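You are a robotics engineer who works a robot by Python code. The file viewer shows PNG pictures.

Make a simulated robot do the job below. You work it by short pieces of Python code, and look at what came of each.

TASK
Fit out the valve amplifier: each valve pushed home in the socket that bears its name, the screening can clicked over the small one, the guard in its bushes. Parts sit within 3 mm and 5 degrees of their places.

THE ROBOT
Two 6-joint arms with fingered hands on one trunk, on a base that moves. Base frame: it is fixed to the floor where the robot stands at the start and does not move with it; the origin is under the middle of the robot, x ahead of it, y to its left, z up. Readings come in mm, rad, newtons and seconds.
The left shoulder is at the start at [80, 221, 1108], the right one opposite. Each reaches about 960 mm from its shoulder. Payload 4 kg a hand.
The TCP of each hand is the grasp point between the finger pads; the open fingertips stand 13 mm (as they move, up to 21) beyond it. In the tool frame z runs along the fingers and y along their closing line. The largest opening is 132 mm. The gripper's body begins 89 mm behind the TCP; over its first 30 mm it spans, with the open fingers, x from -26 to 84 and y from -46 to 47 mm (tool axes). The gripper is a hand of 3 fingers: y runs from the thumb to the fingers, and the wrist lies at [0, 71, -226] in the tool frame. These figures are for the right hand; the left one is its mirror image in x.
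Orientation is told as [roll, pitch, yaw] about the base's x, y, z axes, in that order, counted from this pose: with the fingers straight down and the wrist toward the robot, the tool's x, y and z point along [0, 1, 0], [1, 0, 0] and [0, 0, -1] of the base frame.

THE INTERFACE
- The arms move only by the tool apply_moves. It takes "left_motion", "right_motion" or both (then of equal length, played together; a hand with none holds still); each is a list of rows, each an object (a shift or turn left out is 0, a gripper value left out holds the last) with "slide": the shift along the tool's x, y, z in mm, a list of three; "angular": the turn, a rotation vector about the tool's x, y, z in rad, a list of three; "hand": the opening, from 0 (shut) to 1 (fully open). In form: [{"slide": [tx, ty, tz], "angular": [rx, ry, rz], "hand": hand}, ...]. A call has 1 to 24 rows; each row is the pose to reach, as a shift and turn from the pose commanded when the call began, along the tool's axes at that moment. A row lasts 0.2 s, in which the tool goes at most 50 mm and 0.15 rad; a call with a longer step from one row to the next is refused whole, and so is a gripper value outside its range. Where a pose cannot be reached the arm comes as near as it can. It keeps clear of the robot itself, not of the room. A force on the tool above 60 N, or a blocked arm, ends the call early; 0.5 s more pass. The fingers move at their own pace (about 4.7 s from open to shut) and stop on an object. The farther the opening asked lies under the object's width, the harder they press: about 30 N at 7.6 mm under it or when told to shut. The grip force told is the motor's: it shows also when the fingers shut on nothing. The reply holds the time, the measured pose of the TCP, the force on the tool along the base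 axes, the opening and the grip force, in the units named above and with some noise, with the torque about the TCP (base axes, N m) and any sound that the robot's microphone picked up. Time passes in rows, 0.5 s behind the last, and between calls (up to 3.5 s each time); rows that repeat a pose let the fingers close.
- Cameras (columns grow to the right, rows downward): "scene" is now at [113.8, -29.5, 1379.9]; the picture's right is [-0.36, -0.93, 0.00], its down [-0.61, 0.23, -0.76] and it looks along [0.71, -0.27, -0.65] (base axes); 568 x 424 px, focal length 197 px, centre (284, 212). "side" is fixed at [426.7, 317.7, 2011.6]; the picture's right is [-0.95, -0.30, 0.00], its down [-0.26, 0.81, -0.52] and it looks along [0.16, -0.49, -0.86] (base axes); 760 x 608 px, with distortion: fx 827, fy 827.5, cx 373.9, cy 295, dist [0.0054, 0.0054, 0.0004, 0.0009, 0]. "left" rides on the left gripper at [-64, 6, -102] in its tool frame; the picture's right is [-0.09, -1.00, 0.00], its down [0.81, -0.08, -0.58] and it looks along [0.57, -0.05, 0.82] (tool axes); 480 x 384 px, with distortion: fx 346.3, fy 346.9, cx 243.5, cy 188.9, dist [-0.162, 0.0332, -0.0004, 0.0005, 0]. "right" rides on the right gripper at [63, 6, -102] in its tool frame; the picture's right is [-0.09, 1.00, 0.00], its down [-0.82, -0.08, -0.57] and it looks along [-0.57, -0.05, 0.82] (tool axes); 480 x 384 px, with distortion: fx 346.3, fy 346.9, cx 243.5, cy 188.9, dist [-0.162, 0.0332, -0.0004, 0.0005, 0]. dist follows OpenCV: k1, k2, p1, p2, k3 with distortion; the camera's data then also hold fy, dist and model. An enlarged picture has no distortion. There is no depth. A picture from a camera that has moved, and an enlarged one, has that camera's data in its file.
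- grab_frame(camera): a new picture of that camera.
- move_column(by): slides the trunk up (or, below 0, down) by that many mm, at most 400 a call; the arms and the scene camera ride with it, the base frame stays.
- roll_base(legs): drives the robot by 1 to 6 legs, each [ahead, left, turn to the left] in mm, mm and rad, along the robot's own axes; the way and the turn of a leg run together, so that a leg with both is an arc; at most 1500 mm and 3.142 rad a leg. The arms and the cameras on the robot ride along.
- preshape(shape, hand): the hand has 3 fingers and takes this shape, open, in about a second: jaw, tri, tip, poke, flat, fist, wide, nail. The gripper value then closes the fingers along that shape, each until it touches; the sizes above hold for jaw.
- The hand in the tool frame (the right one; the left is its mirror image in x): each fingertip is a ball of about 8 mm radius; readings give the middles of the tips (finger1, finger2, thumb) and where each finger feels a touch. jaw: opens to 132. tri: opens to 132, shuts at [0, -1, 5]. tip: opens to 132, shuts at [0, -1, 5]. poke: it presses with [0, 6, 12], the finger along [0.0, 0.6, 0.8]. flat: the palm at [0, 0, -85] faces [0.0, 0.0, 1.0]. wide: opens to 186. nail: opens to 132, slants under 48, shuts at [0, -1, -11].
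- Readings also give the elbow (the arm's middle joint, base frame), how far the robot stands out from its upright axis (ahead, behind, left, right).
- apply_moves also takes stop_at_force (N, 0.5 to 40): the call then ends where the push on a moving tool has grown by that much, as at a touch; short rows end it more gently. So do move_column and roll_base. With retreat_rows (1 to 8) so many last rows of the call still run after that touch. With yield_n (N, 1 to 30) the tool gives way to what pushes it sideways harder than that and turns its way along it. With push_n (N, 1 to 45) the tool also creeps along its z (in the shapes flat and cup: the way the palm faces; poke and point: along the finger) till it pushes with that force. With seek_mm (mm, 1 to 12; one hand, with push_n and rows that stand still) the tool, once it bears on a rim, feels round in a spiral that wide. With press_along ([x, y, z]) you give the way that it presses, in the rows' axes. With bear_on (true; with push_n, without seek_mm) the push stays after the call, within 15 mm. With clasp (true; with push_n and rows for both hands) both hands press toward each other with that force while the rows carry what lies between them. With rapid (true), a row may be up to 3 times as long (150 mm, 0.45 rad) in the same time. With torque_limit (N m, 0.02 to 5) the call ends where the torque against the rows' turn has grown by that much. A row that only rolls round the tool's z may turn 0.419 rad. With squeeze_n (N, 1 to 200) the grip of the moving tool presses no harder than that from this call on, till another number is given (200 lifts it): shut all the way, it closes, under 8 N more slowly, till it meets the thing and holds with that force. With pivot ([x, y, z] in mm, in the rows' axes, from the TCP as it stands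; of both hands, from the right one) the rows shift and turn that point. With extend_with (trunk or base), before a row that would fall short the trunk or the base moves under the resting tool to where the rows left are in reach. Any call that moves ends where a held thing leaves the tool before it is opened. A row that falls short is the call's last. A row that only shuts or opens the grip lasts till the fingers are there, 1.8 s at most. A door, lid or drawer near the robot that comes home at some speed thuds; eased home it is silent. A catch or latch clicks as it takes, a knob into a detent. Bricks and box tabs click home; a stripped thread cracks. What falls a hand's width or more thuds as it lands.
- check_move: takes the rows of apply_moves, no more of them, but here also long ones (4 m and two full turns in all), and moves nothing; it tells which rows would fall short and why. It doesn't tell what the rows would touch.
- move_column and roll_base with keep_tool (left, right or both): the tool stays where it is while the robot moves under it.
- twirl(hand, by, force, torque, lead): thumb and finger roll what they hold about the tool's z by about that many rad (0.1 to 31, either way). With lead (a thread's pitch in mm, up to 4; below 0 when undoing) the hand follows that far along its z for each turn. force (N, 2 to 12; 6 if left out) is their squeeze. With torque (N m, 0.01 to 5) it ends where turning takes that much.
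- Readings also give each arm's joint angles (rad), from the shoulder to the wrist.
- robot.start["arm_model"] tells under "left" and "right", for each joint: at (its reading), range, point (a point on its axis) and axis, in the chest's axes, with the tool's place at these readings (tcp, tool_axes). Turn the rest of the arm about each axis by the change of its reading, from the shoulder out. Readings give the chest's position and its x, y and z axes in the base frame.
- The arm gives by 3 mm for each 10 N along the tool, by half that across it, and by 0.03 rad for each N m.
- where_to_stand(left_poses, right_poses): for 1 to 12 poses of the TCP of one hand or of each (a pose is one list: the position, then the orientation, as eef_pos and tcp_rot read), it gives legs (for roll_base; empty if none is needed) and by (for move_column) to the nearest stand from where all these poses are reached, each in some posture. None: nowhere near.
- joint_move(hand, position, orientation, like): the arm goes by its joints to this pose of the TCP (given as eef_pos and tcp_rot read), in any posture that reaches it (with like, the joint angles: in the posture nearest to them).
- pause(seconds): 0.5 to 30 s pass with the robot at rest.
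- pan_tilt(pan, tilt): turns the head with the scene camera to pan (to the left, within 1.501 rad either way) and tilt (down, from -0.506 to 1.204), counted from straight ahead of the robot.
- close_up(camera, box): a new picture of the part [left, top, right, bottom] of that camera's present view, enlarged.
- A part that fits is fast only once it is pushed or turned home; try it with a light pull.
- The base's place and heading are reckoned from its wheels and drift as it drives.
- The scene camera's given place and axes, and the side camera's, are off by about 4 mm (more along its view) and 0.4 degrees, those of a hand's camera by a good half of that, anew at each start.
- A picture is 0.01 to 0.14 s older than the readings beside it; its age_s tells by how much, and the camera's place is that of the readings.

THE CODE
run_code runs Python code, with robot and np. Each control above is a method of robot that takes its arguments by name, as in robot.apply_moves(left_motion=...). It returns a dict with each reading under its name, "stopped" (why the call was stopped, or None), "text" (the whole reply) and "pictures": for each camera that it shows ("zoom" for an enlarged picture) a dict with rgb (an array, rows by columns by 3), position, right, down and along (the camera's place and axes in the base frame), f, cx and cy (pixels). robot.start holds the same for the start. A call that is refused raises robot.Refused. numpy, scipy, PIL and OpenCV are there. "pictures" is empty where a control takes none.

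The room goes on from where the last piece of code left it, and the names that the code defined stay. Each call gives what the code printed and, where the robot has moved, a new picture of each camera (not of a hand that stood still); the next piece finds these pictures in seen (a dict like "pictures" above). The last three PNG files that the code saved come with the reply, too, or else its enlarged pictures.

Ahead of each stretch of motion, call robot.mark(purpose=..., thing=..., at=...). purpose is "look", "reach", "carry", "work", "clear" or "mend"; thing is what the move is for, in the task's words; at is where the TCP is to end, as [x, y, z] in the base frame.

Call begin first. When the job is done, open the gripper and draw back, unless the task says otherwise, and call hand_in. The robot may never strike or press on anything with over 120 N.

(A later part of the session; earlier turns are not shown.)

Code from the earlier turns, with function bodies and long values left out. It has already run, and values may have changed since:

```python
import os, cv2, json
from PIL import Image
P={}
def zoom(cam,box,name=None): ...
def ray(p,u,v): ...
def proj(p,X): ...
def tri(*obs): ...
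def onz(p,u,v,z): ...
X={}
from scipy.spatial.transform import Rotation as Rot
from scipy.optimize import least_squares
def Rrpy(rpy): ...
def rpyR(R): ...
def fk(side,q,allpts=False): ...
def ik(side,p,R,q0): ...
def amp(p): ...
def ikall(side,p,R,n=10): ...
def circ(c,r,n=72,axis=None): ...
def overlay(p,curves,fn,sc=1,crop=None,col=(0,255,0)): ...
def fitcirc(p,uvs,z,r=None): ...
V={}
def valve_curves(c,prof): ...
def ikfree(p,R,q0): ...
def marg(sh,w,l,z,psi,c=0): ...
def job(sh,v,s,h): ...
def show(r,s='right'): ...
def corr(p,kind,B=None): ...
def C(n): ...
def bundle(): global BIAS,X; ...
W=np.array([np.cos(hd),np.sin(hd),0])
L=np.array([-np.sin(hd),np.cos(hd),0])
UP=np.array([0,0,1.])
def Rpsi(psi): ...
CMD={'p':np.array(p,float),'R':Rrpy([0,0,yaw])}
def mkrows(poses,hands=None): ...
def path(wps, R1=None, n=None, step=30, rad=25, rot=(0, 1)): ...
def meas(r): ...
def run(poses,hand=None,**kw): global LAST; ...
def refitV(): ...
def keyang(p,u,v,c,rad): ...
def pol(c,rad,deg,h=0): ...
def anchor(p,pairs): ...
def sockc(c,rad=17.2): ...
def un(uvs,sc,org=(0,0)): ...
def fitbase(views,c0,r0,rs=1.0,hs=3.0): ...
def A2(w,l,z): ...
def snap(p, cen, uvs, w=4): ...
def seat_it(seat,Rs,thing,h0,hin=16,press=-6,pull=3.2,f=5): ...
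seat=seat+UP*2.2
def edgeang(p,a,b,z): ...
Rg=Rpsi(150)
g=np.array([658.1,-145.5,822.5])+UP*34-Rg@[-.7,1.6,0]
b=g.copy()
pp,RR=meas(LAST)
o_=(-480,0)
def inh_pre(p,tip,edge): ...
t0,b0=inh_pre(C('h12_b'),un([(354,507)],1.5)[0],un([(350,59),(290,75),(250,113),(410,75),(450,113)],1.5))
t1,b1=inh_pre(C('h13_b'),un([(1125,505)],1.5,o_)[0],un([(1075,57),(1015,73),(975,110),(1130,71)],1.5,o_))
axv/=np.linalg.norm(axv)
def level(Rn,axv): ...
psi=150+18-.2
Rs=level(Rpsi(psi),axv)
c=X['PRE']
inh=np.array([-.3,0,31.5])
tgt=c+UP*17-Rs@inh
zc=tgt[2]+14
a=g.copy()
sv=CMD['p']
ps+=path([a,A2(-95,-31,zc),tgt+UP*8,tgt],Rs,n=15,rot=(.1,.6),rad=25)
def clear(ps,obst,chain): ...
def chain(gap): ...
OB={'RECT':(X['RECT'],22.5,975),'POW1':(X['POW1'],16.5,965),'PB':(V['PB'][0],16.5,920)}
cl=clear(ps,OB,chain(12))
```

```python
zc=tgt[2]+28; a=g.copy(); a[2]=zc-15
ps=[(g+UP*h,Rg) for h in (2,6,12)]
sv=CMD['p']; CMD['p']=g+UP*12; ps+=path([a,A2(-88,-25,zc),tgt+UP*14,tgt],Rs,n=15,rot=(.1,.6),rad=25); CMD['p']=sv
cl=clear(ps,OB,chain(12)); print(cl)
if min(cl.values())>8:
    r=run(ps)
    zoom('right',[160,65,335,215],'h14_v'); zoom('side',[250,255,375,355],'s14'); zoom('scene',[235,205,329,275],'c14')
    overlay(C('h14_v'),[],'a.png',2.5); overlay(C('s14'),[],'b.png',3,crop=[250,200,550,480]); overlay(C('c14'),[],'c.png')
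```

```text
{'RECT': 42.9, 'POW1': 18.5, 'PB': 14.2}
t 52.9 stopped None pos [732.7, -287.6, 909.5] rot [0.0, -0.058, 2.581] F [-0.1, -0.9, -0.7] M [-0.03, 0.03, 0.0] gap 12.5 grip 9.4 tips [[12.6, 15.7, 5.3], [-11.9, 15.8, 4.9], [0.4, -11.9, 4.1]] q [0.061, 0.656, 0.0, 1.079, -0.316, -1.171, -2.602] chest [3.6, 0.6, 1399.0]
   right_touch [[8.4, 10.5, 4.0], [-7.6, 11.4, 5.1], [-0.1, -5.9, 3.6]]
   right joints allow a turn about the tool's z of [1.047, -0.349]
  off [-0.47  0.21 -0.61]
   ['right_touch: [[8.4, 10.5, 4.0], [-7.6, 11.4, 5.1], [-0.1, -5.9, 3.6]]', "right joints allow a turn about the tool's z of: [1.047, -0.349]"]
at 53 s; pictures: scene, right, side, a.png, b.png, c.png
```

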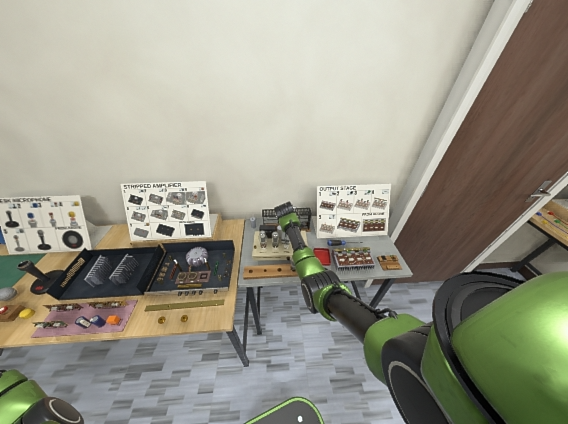

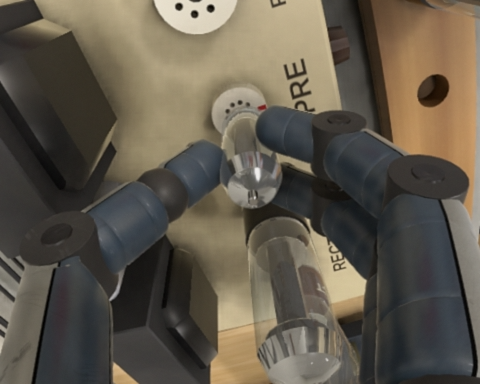

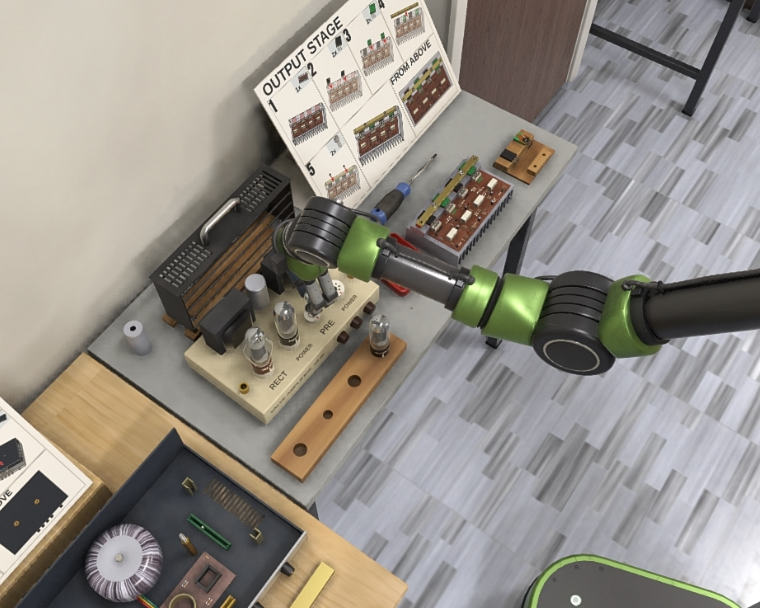

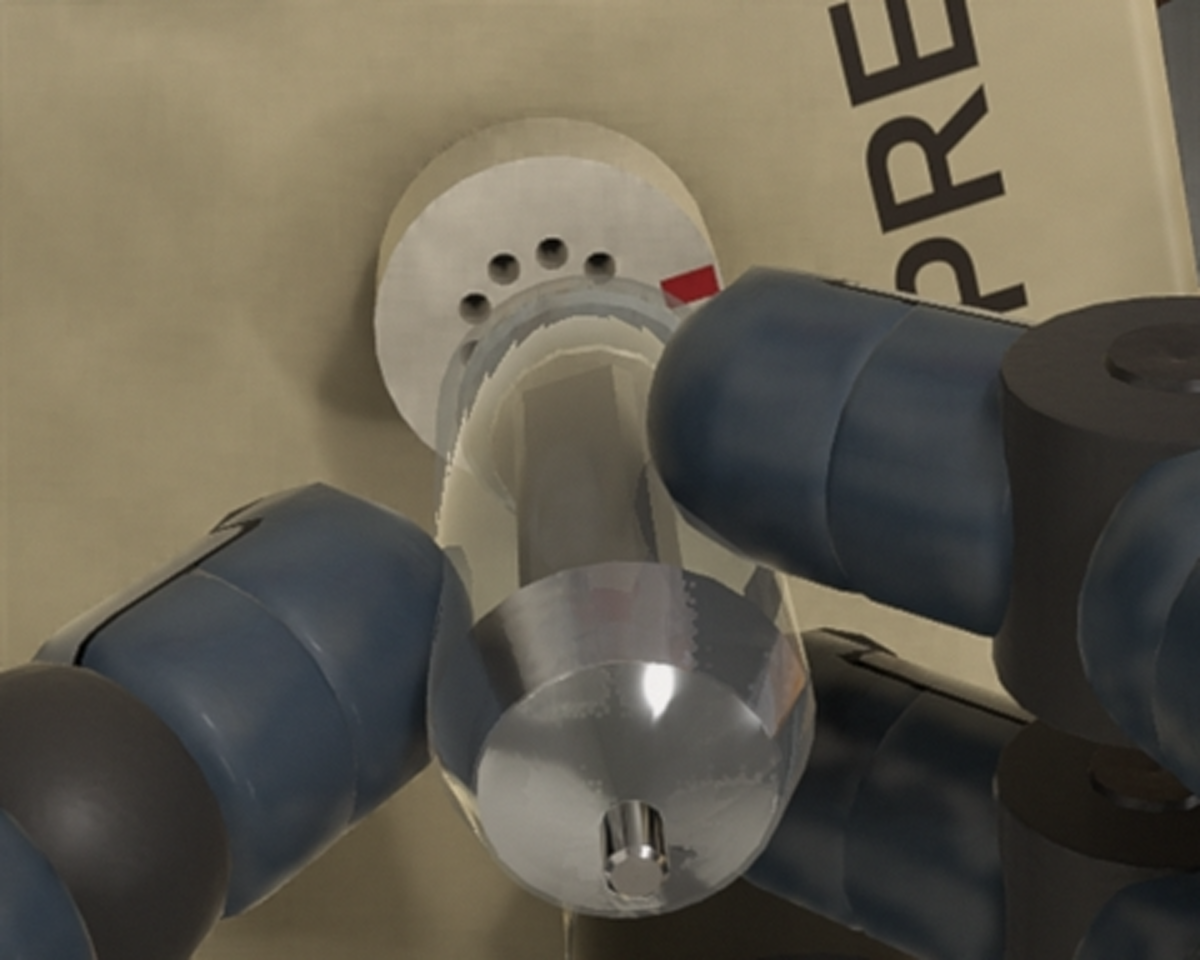

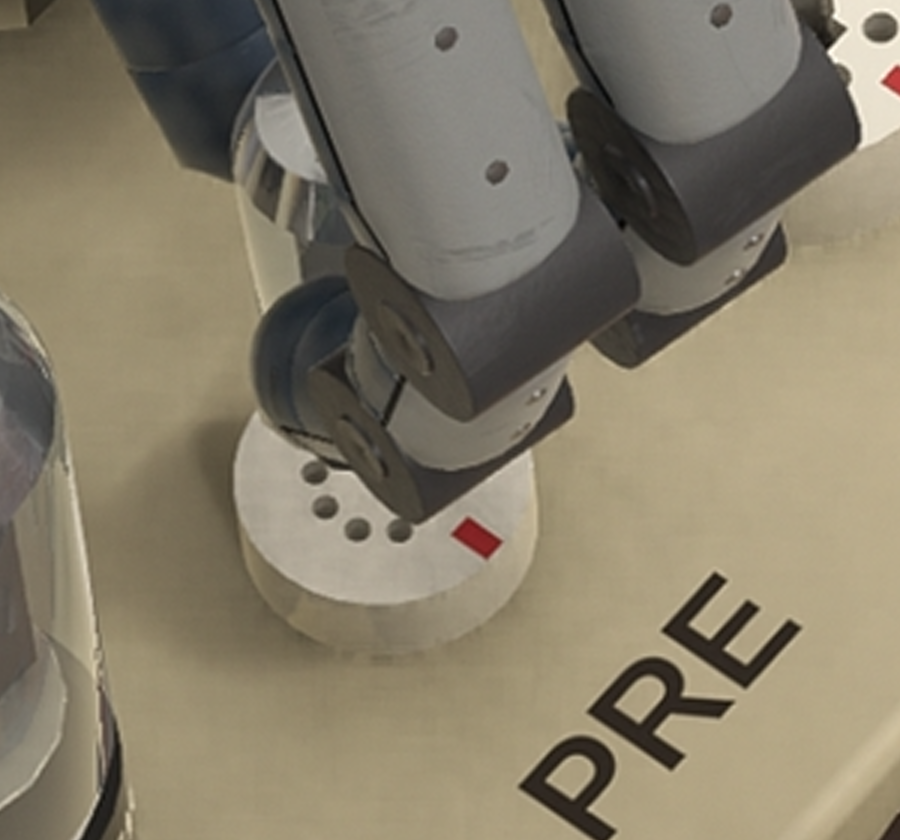

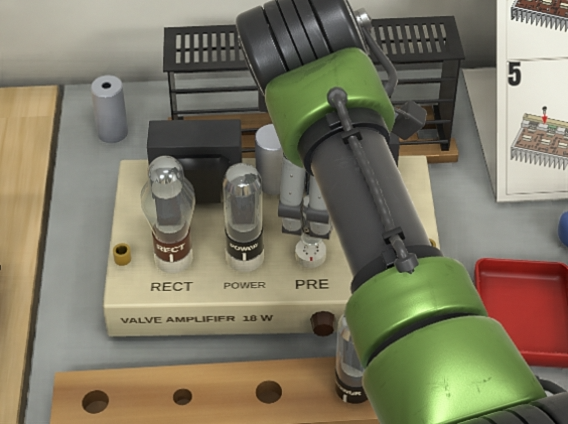

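```python
axisP=np.array([658.0,-145.5,823.0]); tipP=axisP+UP*51
hB=anchor(C('h12_b'),[(tipP,un([(354,507)],1.5)[0])])
# small extra rotation so that base and tip both match
def adj(p,x):
    q=dict(p); Rc=np.stack([p['right'],p['down'],p['along']],1); q['position']=p['position']+x[:3]; q['right'],q['down'],q['along']=(Rc@Rot.from_rotvec(x[3:]).as_matrix()).T; return q
def cres(p,uvs,cen,n,rad):
    out=[]
    for u,v in uvs:
        o,d=ray(p,u,v); out.append(np.linalg.norm(o+d*((cen-o)@n)/(d@n)-cen)-rad)
    return np.array(out)
E0={'b':un([(350,59),(290,75),(250,113),(410,75),(450,113)],1.5),'u':un([(355,346),(241,440),(467,440),(290,366),(425,372)],1.5),'l':un([(352,271),(285,287),(240,325),(420,287),(465,325)],1.5)}
ES={'b':un([(425,935),(300,903),(200,790),(580,885),(668,740)],6,(310,210)),'u':un([(380,457),(185,290),(560,270),(250,412),(510,402),(370,110)],6,(310,210)),'l':un([(380,567),(230,525),(165,450),(540,505),(610,385)],6,(310,210))}
def f(x):
    q=adj(hB,x[:6]); res=[x[:3]/1.,x[3:6]/.003,(proj(q,tipP)[0]-un([(354,507)],1.5)[0])/1.]
    for k,(h,rad) in zip('bul',x[6:].reshape(3,2)):
        res+=[cres(q,E0[k],axisP+UP*h,UP,rad)/.1,cres(C('s9_pre'),ES[k],axisP+UP*h,UP,rad)/.2]
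    return np.concatenate(res)
s=least_squares(f,np.r_[np.zeros(6),0,10.2,46,7.5,38,10]); print(s.x,np.abs(s.fun).max()); MOD=dict(zip('bul',s.x[6:].reshape(3,2))); hB=adj(hB,s.x[:6])
for z in (6,8,10,12):
    q=np.array([onz(hB,u,v,823+z) for u,v in un([(298,147),(364,127)],1.5)])-axisP; q=np.stack([q@W,q@L],1)@Rot.from_euler('z',np.radians(-18)).as_matrix()[:2,:2]; print(z,q.ravel(),np.degrees(np.arctan2(*(q[0]-q[1])[::-1])))
hA=anchor(C('h14_v'),list(zip([pol(c,6,a_) for a_ in (36,72,108,144)]+[pol(c,10.7,0)],un([(599,267),(552,253),(504,269),(474,307),(690,286)],2.5))))
print('rim',cres(hA,un([(555,156),(375,320),(430,205),(660,195)],2.5),c,UP,13.2))
sA=anchor(C('s14'),list(zip([pol(c,6,-a_) for a_ in (36,72,108,144)]+[pol(c,10.7,0)],un([(400,530),(357,529),(325,506),(314,472),(477,538)],3,(250,200)))))
E1={'b':un([(590,275),(520,290),(470,335),(438,410),(650,287)],2.5),'u':un([(630,661),(477,790),(779,785),(540,688),(720,690)],2.5),'l':un([(620,562),(530,583),(472,630),(715,584),(770,630)],2.5)}
ES1={'u':un([(257,110),(270,150),(305,178)],3,(250,200)),'l':un([(240,185),(280,228),(320,243)],3,(250,200))}
def fitpre(hA,E1,tip,sA,ES1,h0):
    def f(x):
        n=UP+x[3]*W+x[4]*L; n/=np.linalg.norm(n); b=c+x[0]*W+x[1]*L+x[2]*UP
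        res=[[(x[2]-h0)/1.5],(proj(hA,b+n*51)[0]-tip)/1.]
        for k in E1: res.append(cres(hA,E1[k],b+n*MOD[k][0],n,MOD[k][1])/.1)
        for k in ES1: res.append(cres(sA,ES1[k],b+n*MOD[k][0],n,MOD[k][1])/.25)
        return np.concatenate(res)
    s=least_squares(f,[0,0,h0,0,0]); print('w,l,h',s.x[:3],'tilt deg',np.degrees(s.x[3:]),'maxres',np.abs(s.fun).max(),'sd',np.sqrt(np.diag(np.linalg.inv(s.jac.T@s.jac)))*[1,1,1,57,57])
    x=s.x; n=UP+x[3]*W+x[4]*L; return c+x[0]*W+x[1]*L+x[2]*UP,n/np.linalg.norm(n)
bc,n=fitpre(hA,E1,un([(636,876)],2.5)[0],sA,ES1,16.5)
for z in (8,10):
    q=np.array([onz(hA,u,v,bc[2]+z) for u,v in un([(522,392),(612,365)],2.5)])-bc; q=np.stack([q@W,q@L],1); print(z,q.ravel(),np.degrees(np.arctan2(*(q[0]-q[1])[::-1])))
cur=[circ(c,13.2)]+[circ(bc+n*h,rad,axis=n) for h,rad in MOD.values()]+[bc+n*51]
overlay(hA,cur,'a.png',2); overlay(C('c14'),cur,'c.png',8,crop=[265,185,355,280]);overlay(C('c14'),[],'b.png',8,crop=[265,185,355,280])
```

```text
anchor [0.65 1.57 1.07] 0.3499576975879677
[ 0.11 -0.25  0.46  0.    0.    0.    0.72 10.26 44.36  7.69 37.24  9.5 ] 2.481595835147692
6 [ 2.94 -5.65 -2.97 -5.71] 0.516116326546103
8 [ 2.61 -6.5  -3.2  -6.55] 0.516116326546407
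10 [ 2.28 -7.34 -3.44 -7.4 ] 0.5161163265460172
12 [ 1.95 -8.19 -3.68 -8.24] 0.5161163265463027
anchor [0.05 0.75 0.42] 0.5295529360194564
rim [-0.17 -0.26 -0.29 -0.44]
anchor [-0.14  0.09 -0.09] 0.34852332080782844
w,l,h [-2.08 -0.38 17.46] tilt deg [ 1.08 -0.41] maxres 2.474291850747747 sd [0.08 0.07 0.13 0.12 0.09]
8 [ 2.89 -6.83 -2.94 -6.76] -0.7392824414437226
10 [ 2.68 -7.7  -3.06 -7.63] -0.739282441443936
at 53 s; pictures: a.png, c.png, b.png
```

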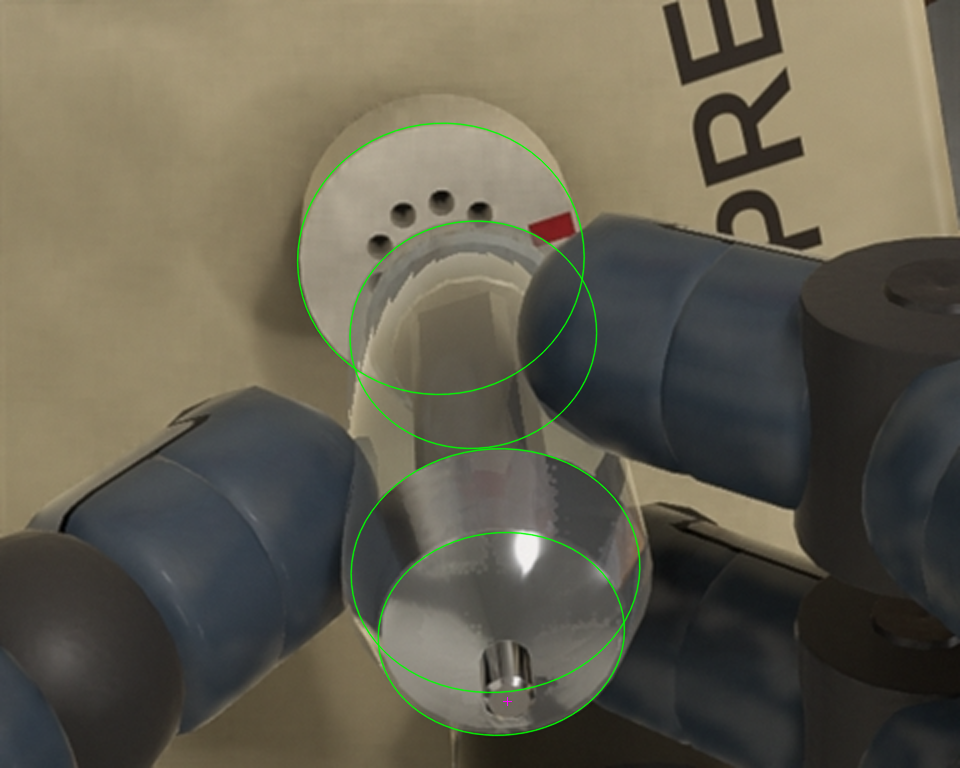

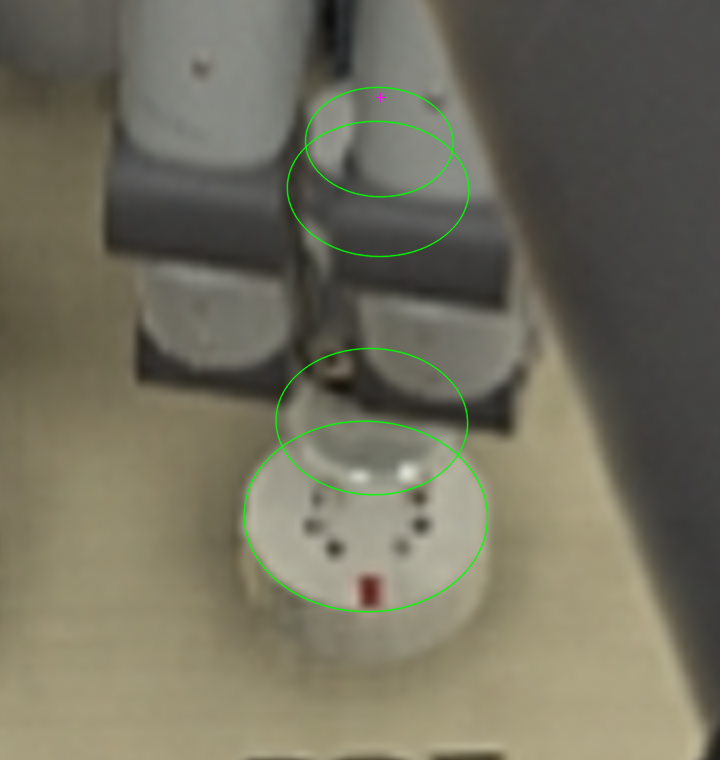

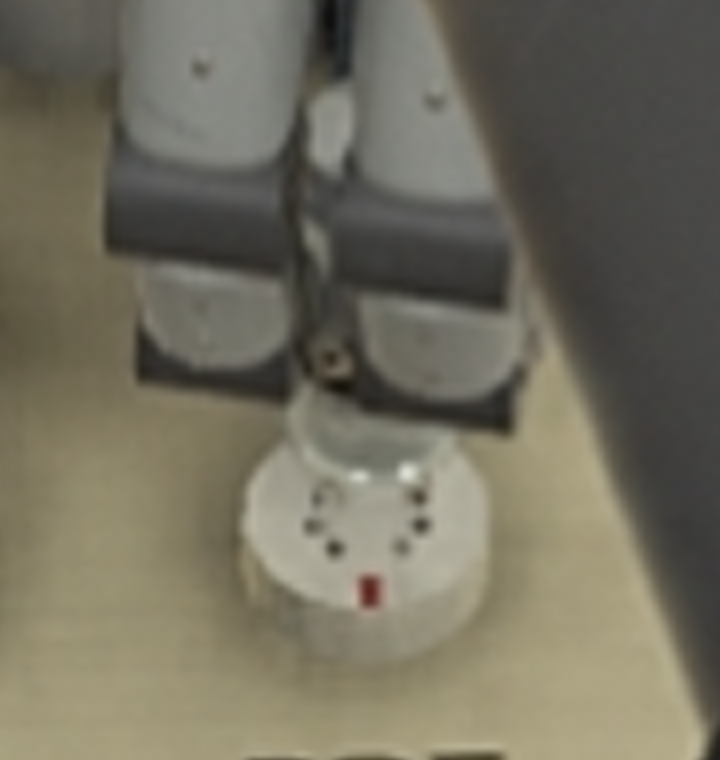

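```python
def corrected(bc,n,dyaw,goal):
    v=np.cross(n,UP); D=Rot.from_rotvec(UP*np.radians(dyaw)).as_matrix()@Rot.from_rotvec(v).as_matrix()
    return goal+D@(CMD['p']-bc),D@CMD['R']
seat,Rs=corrected(bc,n,.9,c)
robot.mark(purpose='carry',thing='PRE valve',at=list(seat))
r=run(path([seat+UP*10.5],Rs,n=3))
zoom('right',[160,65,335,215],'h15_v'); zoom('side',[250,255,375,355],'s15')
overlay(C('h15_v'),[],'a.png',2.5); overlay(C('s15'),[],'b.png',3,crop=[250,200,550,480])
```

```text
t 53.9 stopped None pos [735.7, -287.8, 904.3] rot [0.0, -0.042, 2.592] F [0.2, -1.1, -0.6] M [0.0, -0.01, 0.01] gap 12.6 grip 9.8 tips [[12.6, 15.7, 5.3], [-11.9, 15.8, 4.9], [0.4, -11.9, 4.1]] q [0.059, 0.644, 0.0, 1.073, -0.321, -1.138, -2.602] chest [3.6, 0.7, 1399.0]
   right_touch [[8.1, 11.1, 4.1], [-8.3, 12.1, 5.4], [0.4, -6.0, 3.5]]
   right joints allow a turn about the tool's z of [1.047, -0.349]
  off [ 0.9  -0.09  1.08]
   ['right_touch: [[8.1, 11.1, 4.1], [-8.3, 12.1, 5.4], [0.4, -6.0, 3.5]]', "right joints allow a turn about the tool's z of: [1.047, -0.349]"]
at 54 s; pictures: scene, right, side, a.png, b.png
```

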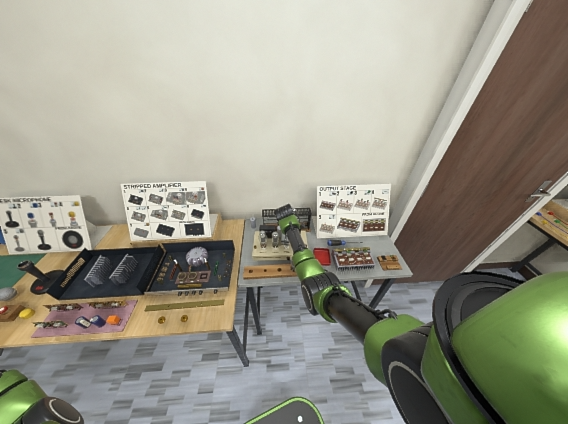

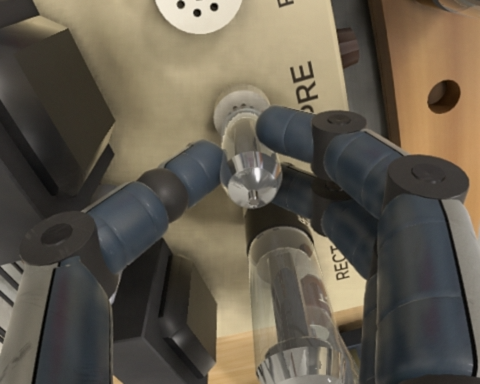

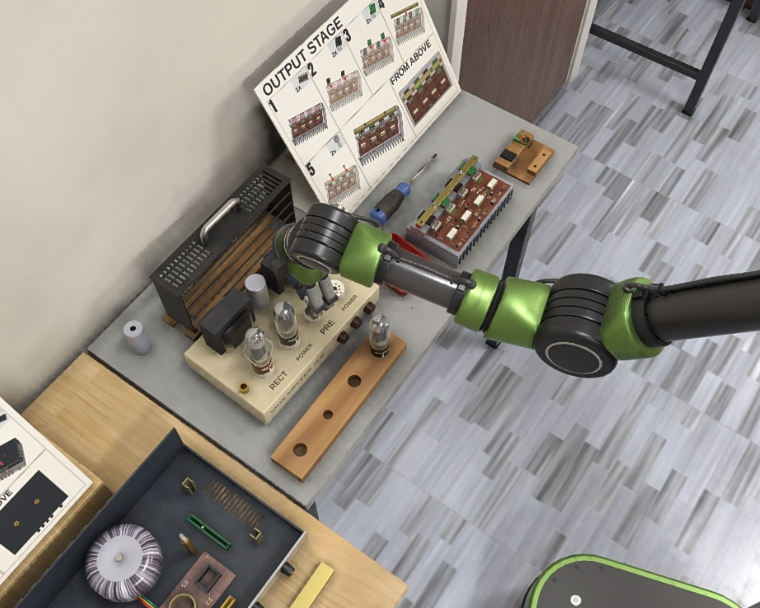

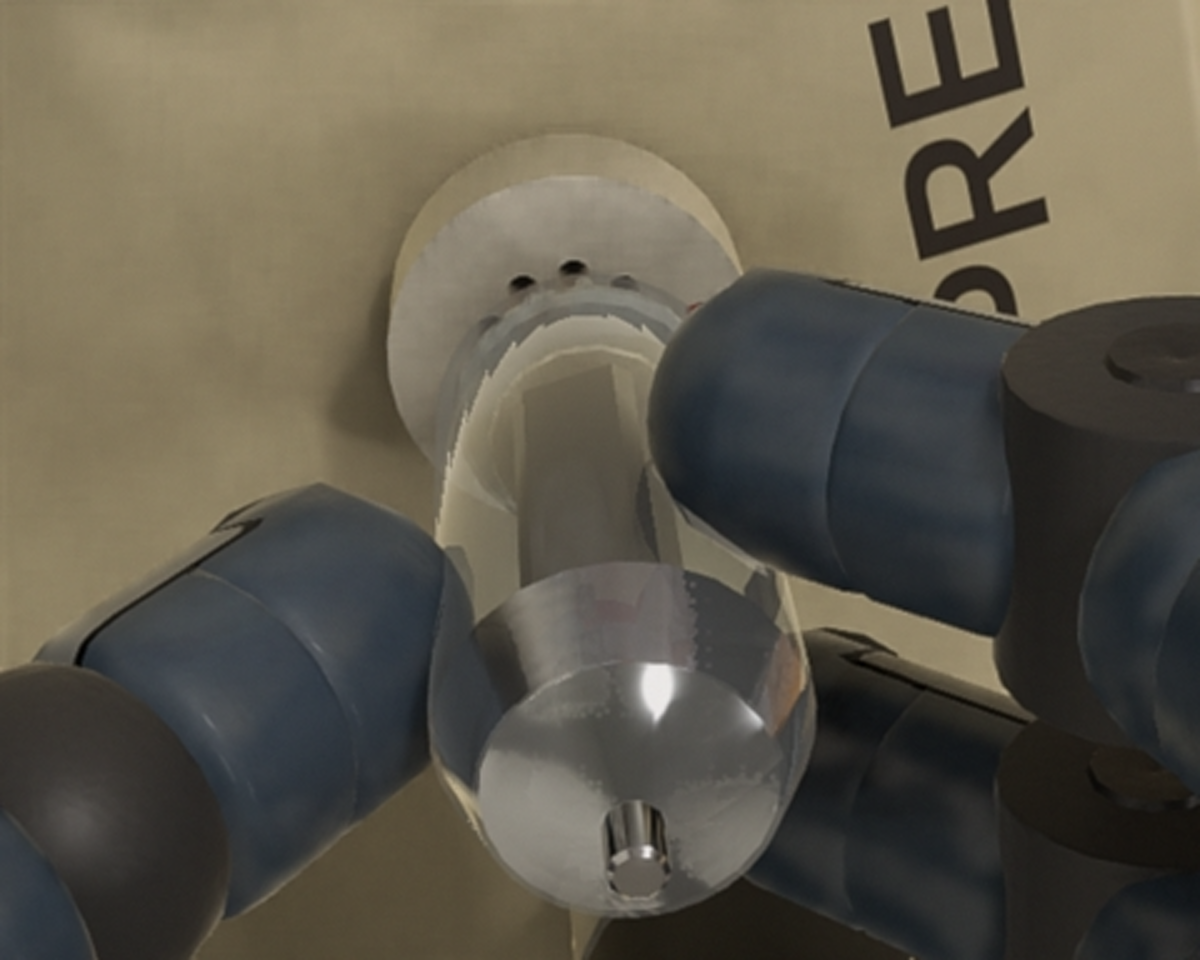

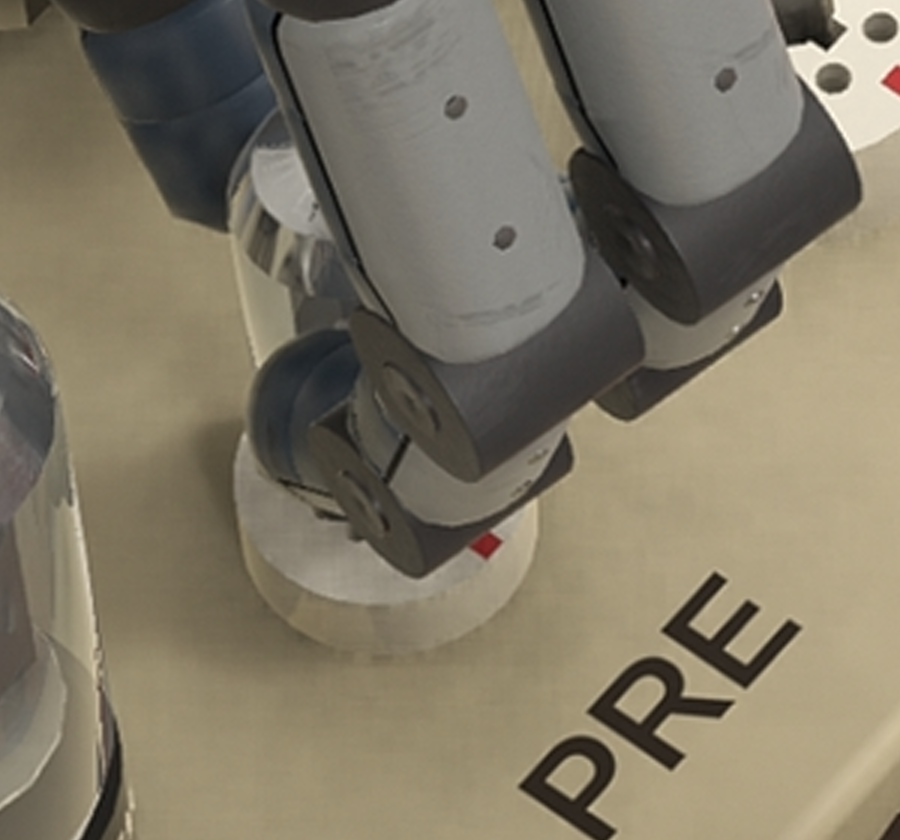

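```python
hA=anchor(C('h15_v'),list(zip([pol(c,6,a_) for a_ in (36,72,108)],un([(624,290),(574,275),(524,291)],2.5))))
print('rim',cres(hA,un([(578,176),(388,345),(445,228),(690,218)],2.5),c,UP,13.2))
sB=C('s15'); sB['position']=sA['position']
ES2={'u':un([(252,165),(265,205),(300,233)],3,(250,200)),'l':un([(236,240),(276,282),(316,297)],3,(250,200))}
E1['u']=un([(631,661),(479,790),(781,785),(541,688),(721,690)],2.5)
bc,n=fitpre(hA,E1,un([(638,876)],2.5)[0],sB,ES2,10.5)
```

```text
anchor [-0.07  0.36  0.14] 0.40790849269193075
rim [-0.25 -0.15 -0.34 -0.43]
w,l,h [-0.72  0.46  9.81] tilt deg [ 0.05 -0.02] maxres 2.2033664097143824 sd [0.08 0.07 0.12 0.12 0.1 ]
at 54 s; pictures: none, as the robot has not moved
```

```python
seat=seat+W*.5-L*.35+UP*.5
def guarded(seat,Rs,hs,f):
    r=run([(seat+UP*h,Rs) for h in hs],stop_at_force=f); hh=meas(r)[0]-seat; print('height',hh)
    if r['stopped']:
        import re
        k=int(re.search(r'row (\d+)',r['stopped']).group(1)); lo_,hi_=hs[k-1],(hs[k-2] if k>1 else hs[0]+3)
        CMD['p'],CMD['R']=seat+UP*np.clip(hh[2],lo_,hi_+2),Rs
    return r
robot.mark(purpose='carry',thing='PRE valve',at=list(seat))
r=guarded(seat,Rs,[9,7.5,6,4.5,3,1.5,0],4)
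zoom('right',[160,65,335,215],'h16_v'); zoom('scene',[235,205,329,275],'c16')
```

```text
t 55.9 stopped None pos [734.9, -288.0, 894.4] rot [0.0, -0.041, 2.591] F [0.0, -0.1, 2.2] M [-0.02, 0.01, -0.01] gap 12.0 grip 13.6 tips [[12.3, 14.7, 5.7], [-11.9, 15.8, 4.9], [0.4, -11.9, 4.1]] q [0.061, 0.646, 0.0, 1.047, -0.325, -1.112, -2.594] chest [3.3, 0.9, 1399.1]
   right_touch [[6.8, 10.9, 4.3], [-7.6, 12.7, 5.3], [-0.4, -5.7, 3.9]]
   right joints allow a turn about the tool's z of [1.047, -0.349]
   heard snap
  off [-0.25  0.21  1.18]
   ['right_touch: [[6.8, 10.9, 4.3], [-7.6, 12.7, 5.3], [-0.4, -5.7, 3.9]]', "right joints allow a turn about the tool's z of: [1.047, -0.349]", 'heard: snap']
height [-0.25  0.21  1.18]
at 56 s; pictures: scene, right, side, 093_zoom.png, 094_zoom.png
```

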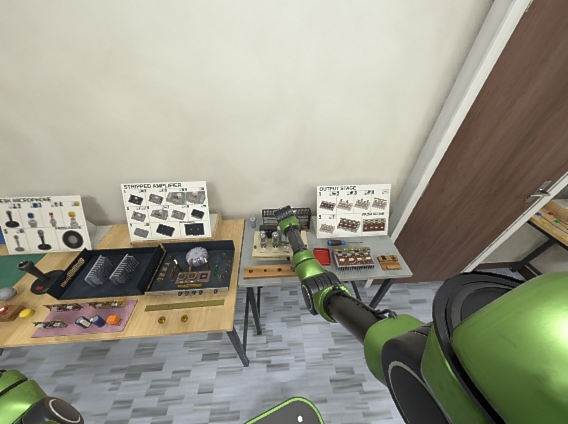

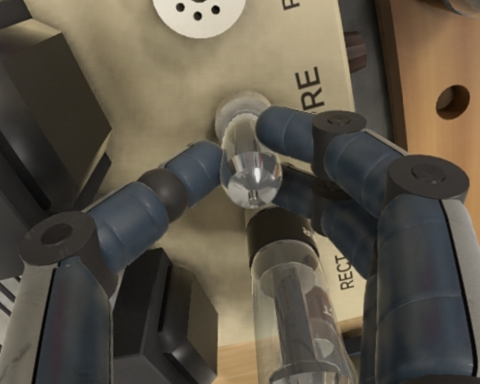

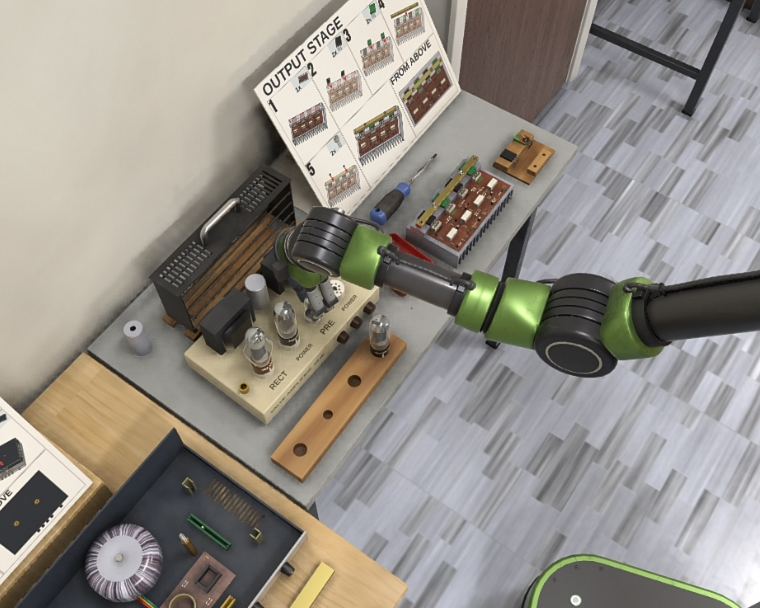

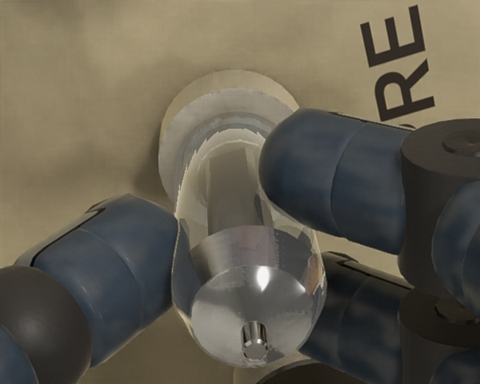

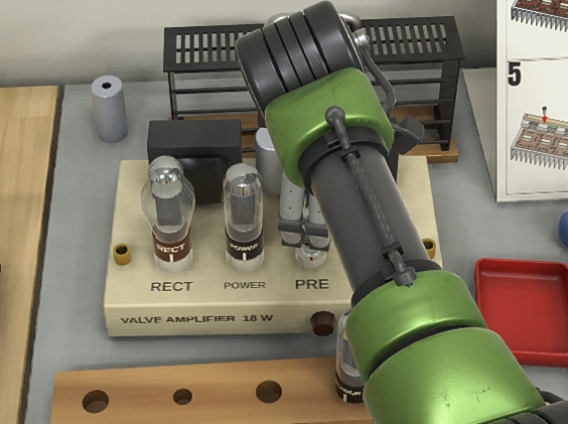

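```python
robot.mark(purpose='work',thing='PRE valve',at=list(seat))
r=run([(seat+UP*h,Rs) for h in [-1.3,-2.5]]); print('height',meas(r)[0]-seat)
r=run([(seat+UP*h,Rs) for h in [0,2,3.2]]); print('height',meas(r)[0]-seat)
zoom('right',[160,65,335,215],'h17_v')
views=[(C('s_rackR'),[(395,276),(415,306),(453,319),(492,306),(512,276)],.3),(C('c0_front'),un([(1165,467),(1110,452),(1215,452)],3,(0,160)),.5)]
pb,rr=fitbase(views,V['PB'][0]+UP*.8,15.9,rs=.2,hs=.5); print(pb,rr,V['PB'])
print('PB',keyang(C('c0_front'),375.4,308,pb,16.4),keyang(C('s_rackR'),474,308,pb,16.4))
```

```text
t 56.6 stopped None pos [734.9, -288.0, 893.9] rot [0.0, -0.039, 2.591] F [-0.9, -1.2, 6.7] M [0.03, 0.01, 0.0] gap 12.1 grip 13.9 tips [[11.8, 14.7, 3.1], [-11.9, 15.8, 4.9], [0.4, -11.9, 4.1]] q [0.059, 0.648, 0.0, 1.042, -0.326, -1.108, -2.592] chest [2.1, 0.7, 1397.2]
   right_touch [[7.5, 10.6, 4.3], [-7.9, 10.7, 4.4], [-0.8, -5.3, 4.1]]
   right joints allow a turn about the tool's z of [1.047, -0.349]
  off [-0.25  0.21  3.18]
   ['right_touch: [[7.5, 10.6, 4.3], [-7.9, 10.7, 4.4], [-0.8, -5.3, 4.1]]', "right joints allow a turn about the tool's z of: [1.047, -0.349]"]
height [-0.25  0.21  0.68]
t 57.5 stopped None pos [734.7, -287.9, 894.9] rot [0.0, -0.041, 2.591] F [-0.3, -0.9, -2.2] M [0.0, -0.02, -0.02] gap 11.4 grip 10.0 tips [[11.8, 15.1, 4.6], [-11.9, 15.8, 4.9], [0.4, -11.9, 4.1]] q [0.059, 0.644, 0.0, 1.052, -0.325, -1.117, -2.594] chest [5.0, 1.2, 1396.3]
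   right_touch [[8.0, 11.2, 4.5], [-7.7, 10.7, 4.7], [0.0, -6.5, 4.2]]
   right joints allow a turn about the tool's z of [1.047, -0.349]
  off [-0.45  0.31 -1.52]
   ['right_touch: [[8.0, 11.2, 4.5], [-7.7, 10.7, 4.7], [0.0, -6.5, 4.2]]', "right joints allow a turn about the tool's z of: [1.047, -0.349]"]
height [-0.45  0.31  1.68]
res [-0.05  0.94 -0.08 -0.07  0.54  0.21  0.38 -1.13 -0.53 -0.11] sd [0.21 0.3  0.38 0.15]
[ 615.77 -279.13  822.02] 15.890083590700806 (array([ 615.88, -279.71,  820.75]), np.float64(15.92139336975485))
PB (-29.9, 5.8) (-33.0, 5.2)
at 58 s; pictures: scene, side, 098_zoom.png
```

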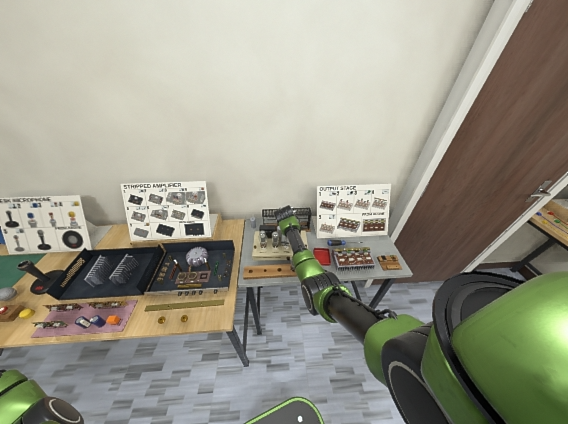

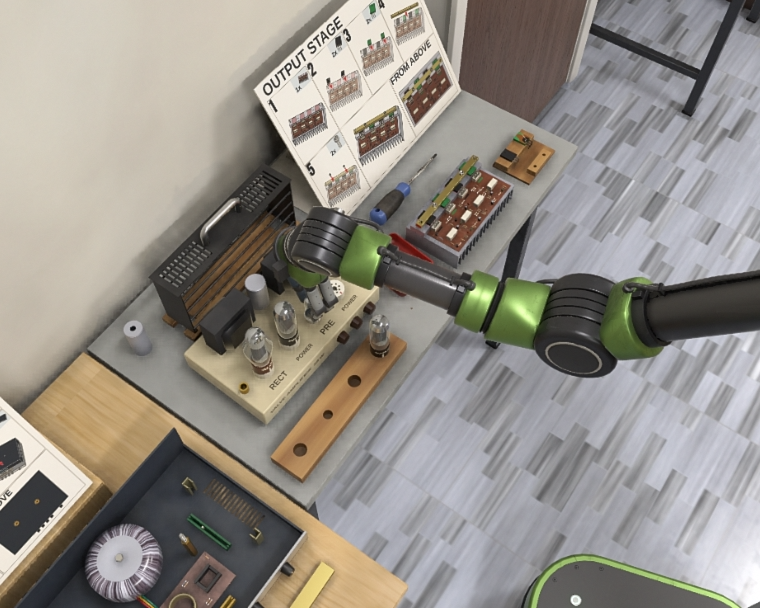

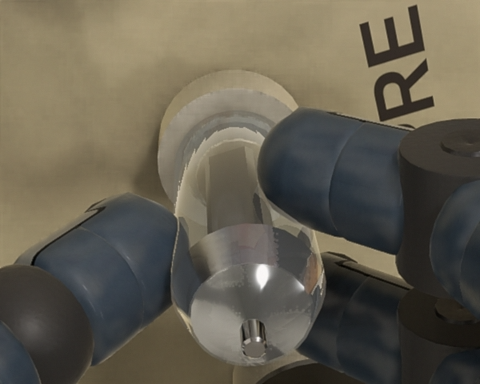

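```python
OB={'RECT':(X['RECT'],22.5,975),'POW1':(X['POW1'],16.5,965),'PRE':(X['PRE'],10.5,915),'PB':(pb,16.5,920)}
robot.mark(purpose='clear',thing='PRE valve',at=list(seat+UP*50))
ps=[(seat+UP*1.3,Rs)]*3+[(seat+UP*h,Rs) for h in [3,8,18,32,50]]
r=run(ps,hand=[36/132]*5+[45/132,52/132,52/132])
Rg=Rpsi(128); g=pb+UP*65-Rg@[-.5,0,0]
robot.mark(purpose='reach',thing='POWER valve',at=list(g))
a=CMD['p']+UP*16; b=g.copy(); b[2]=962
ps=path([a,b,g],Rg,n=14,rot=(.15,.8),rad=25); cl=clear(ps,OB,chain(56)); print(cl)
if min(cl.values())>6:
    r=run(ps,hand=56/132)
    zoom('right',[170,30,320,150],'h18_b')
    Image.fromarray(cv2.resize(np.hstack([P['h9_v']['rgb'],P['h18_b']['rgb']]),None,fx=1.5,fy=1.5,interpolation=cv2.INTER_CUBIC)).save('a.png')
```

```text
t 59.6 stopped None pos [736.6, -286.4, 943.9] rot [-0.002, -0.041, 2.591] F [-1.0, 0.5, -1.5] M [0.01, 0.0, -0.03] gap 51.3 grip 0.1 tips [[12.1, 34.4, 4.8], [-12.2, 33.6, 5.6], [0.0, -35.1, 4.2]] q [0.059, 0.66, 0.0, 1.166, -0.309, -1.237, -2.637] chest [4.7, 1.5, 1396.3]
   right joints allow a turn about the tool's z of [1.222, -0.175]
  off [1.45 1.81 0.68]
   ["right joints allow a turn about the tool's z of: [1.222, -0.175]"]
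{'RECT': 73.2, 'POW1': 23.1, 'PRE': 30.0, 'PB': 10.5}
t 62.7 stopped None pos [615.9, -278.5, 888.4] rot [0.0, 0.0, 1.885] F [-0.2, 0.5, 0.2] M [0.03, -0.01, 0.02] gap 55.0 grip 0.1 tips [[11.9, 34.8, 4.5], [-11.3, 36.1, 4.3], [-0.6, -37.9, 4.5]] q [-0.016, 0.368, 0.0, 1.468, -0.663, -1.588, -1.965] chest [4.0, 0.8, 1397.6]
   right joints allow a turn about the tool's z of [0.698, -1.047]
  off [0.61 0.79 1.38]
   ["right joints allow a turn about the tool's z of: [0.698, -1.047]"]
at 63 s; pictures: scene, right, side, a.png
```

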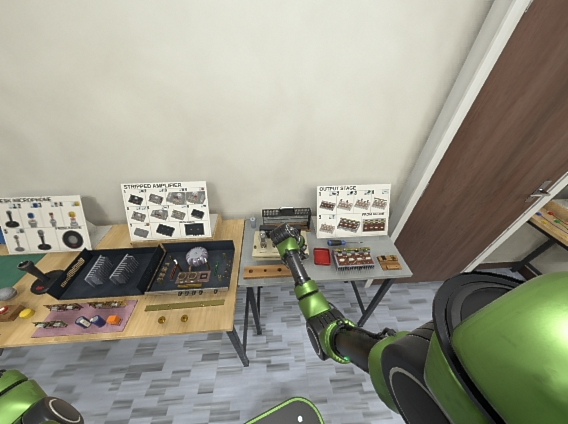

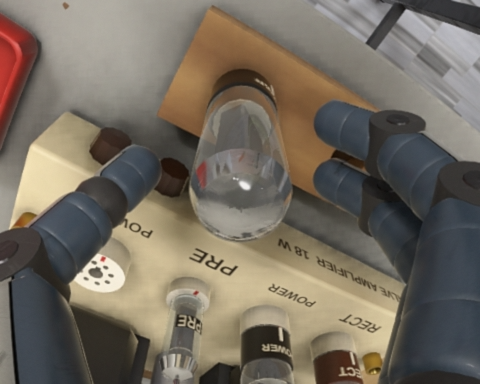

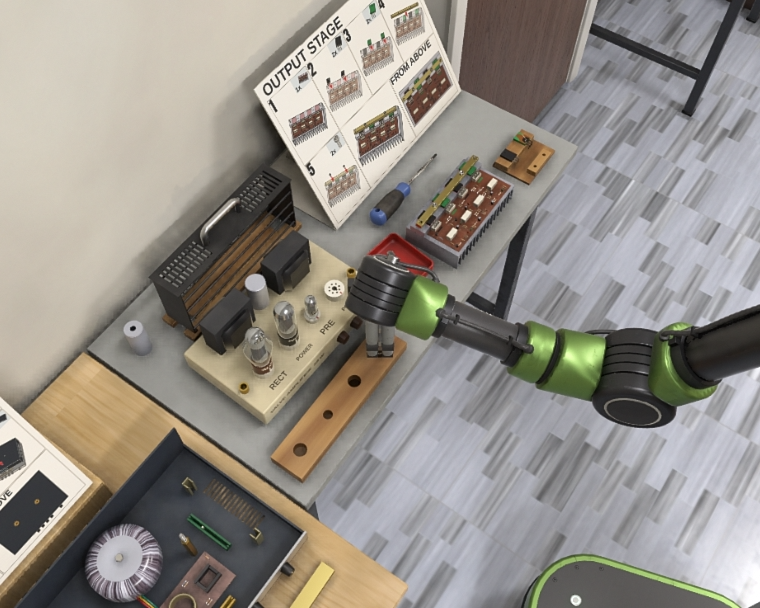

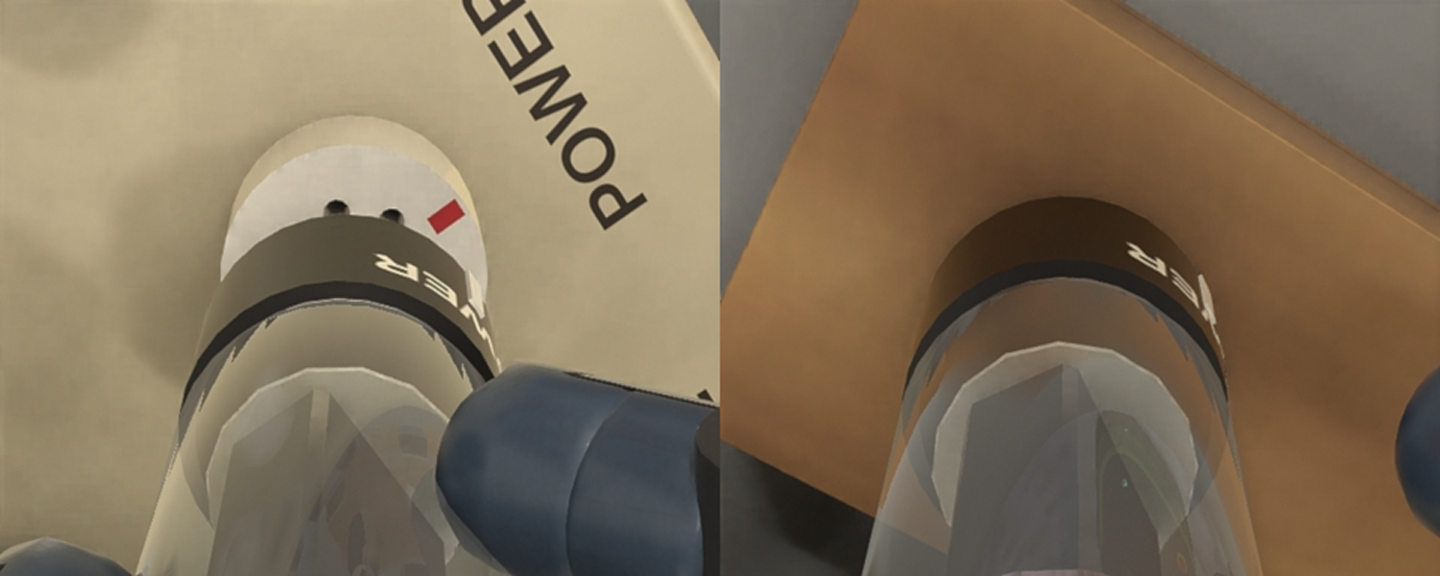

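```python
zoom('right',[155,260,385,384],'h18_seated')
g=g+Rg@[1.5,0,0]
r=run([(g,Rg)]*2,hand=[.36,0],squeeze_n=18)
inh=np.array([-1,1,63.5]); c=X['POW2']; psi=128+32.3; Rs=Rpsi(psi); tgt=c+UP*23-Rs@inh
if 20<r['right_finger_gap']<36:
    robot.mark(purpose='carry',thing='POWER valve',at=list(tgt))
    zc=tgt[2]+10; a=g.copy(); a[2]=zc
    ps=[(g+UP*h,Rg) for h in (2,7,14)]
    sv=CMD['p']; CMD['p']=g+UP*14; ps+=path([a,tgt+UP*10,tgt],Rs,n=13,rot=(.1,.85),rad=30); CMD['p']=sv
    print(max(Rot.from_matrix(a_[1].T@b_[1]).magnitude() for a_,b_ in zip(ps[:-1],ps[1:])))
    r=run(ps)
    zoom('right',[170,30,320,150],'h19_v'); zoom('side',[272,228,397,328],'s19'); zoom('scene',[235,205,329,275],'c19')
    Image.fromarray(cv2.resize(np.hstack([P['h18_b']['rgb'],P['h19_v']['rgb']]),None,fx=1.5,fy=1.5,interpolation=cv2.INTER_CUBIC)).save('a.png')
    overlay(C('s19'),[],'b.png',3,crop=[250,200,550,480]);overlay(C('h18_seated'),[],'c.png',2)
```

```text
t 64.7 stopped None pos [614.1, -280.6, 887.2] rot [0.0, 0.0, 1.885] F [-0.3, -1.0, -0.1] M [0.0, -0.02, 0.0] gap 24.3 grip 12.8 tips [[11.8, 19.8, 4.8], [-11.6, 21.3, 4.9], [-0.3, -18.6, 3.2]] q [-0.016, 0.363, 0.0, 1.473, -0.661, -1.588, -1.965] chest [3.9, 0.8, 1397.6]
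   right_touch [[6.7, 15.3, 4.1], [-9.3, 17.6, 5.7], [-0.1, -12.3, 3.8]]
   right joints allow a turn about the tool's z of [0.698, -0.873]
  off [ 0.24 -0.85  0.18]
   ['right_touch: [[6.7, 15.3, 4.1], [-9.3, 17.6, 5.7], [-0.1, -12.3, 3.8]]', "right joints allow a turn about the tool's z of: [0.698, -0.873]"]
0.0779367496065493
t 68.3 stopped None pos [711.1, -341.0, 955.0] rot [0.002, 0.0, 2.445] F [-0.9, 0.5, -0.9] M [-0.03, -0.02, -0.05] gap 24.2 grip 18.1 tips [[11.8, 19.8, 4.8], [-11.4, 20.9, 5.6], [-0.3, -18.6, 3.2]] q [0.131, 0.599, 0.0, 1.297, -0.367, -1.295, -2.585] chest [4.3, 1.3, 1398.0]
   right_touch [[8.1, 15.9, 4.8], [-9.1, 16.7, 5.3], [-1.0, -12.6, 3.7]]
   right joints allow a turn about the tool's z of [1.745, -0.349]
  off [-1.19  0.08  0.7 ]
   ['right_touch: [[8.1, 15.9, 4.8], [-9.1, 16.7, 5.3], [-1.0, -12.6, 3.7]]', "right joints allow a turn about the tool's z of: [1.745, -0.349]"]
at 68 s; pictures: scene, right, side, a.png, b.png, c.png
```

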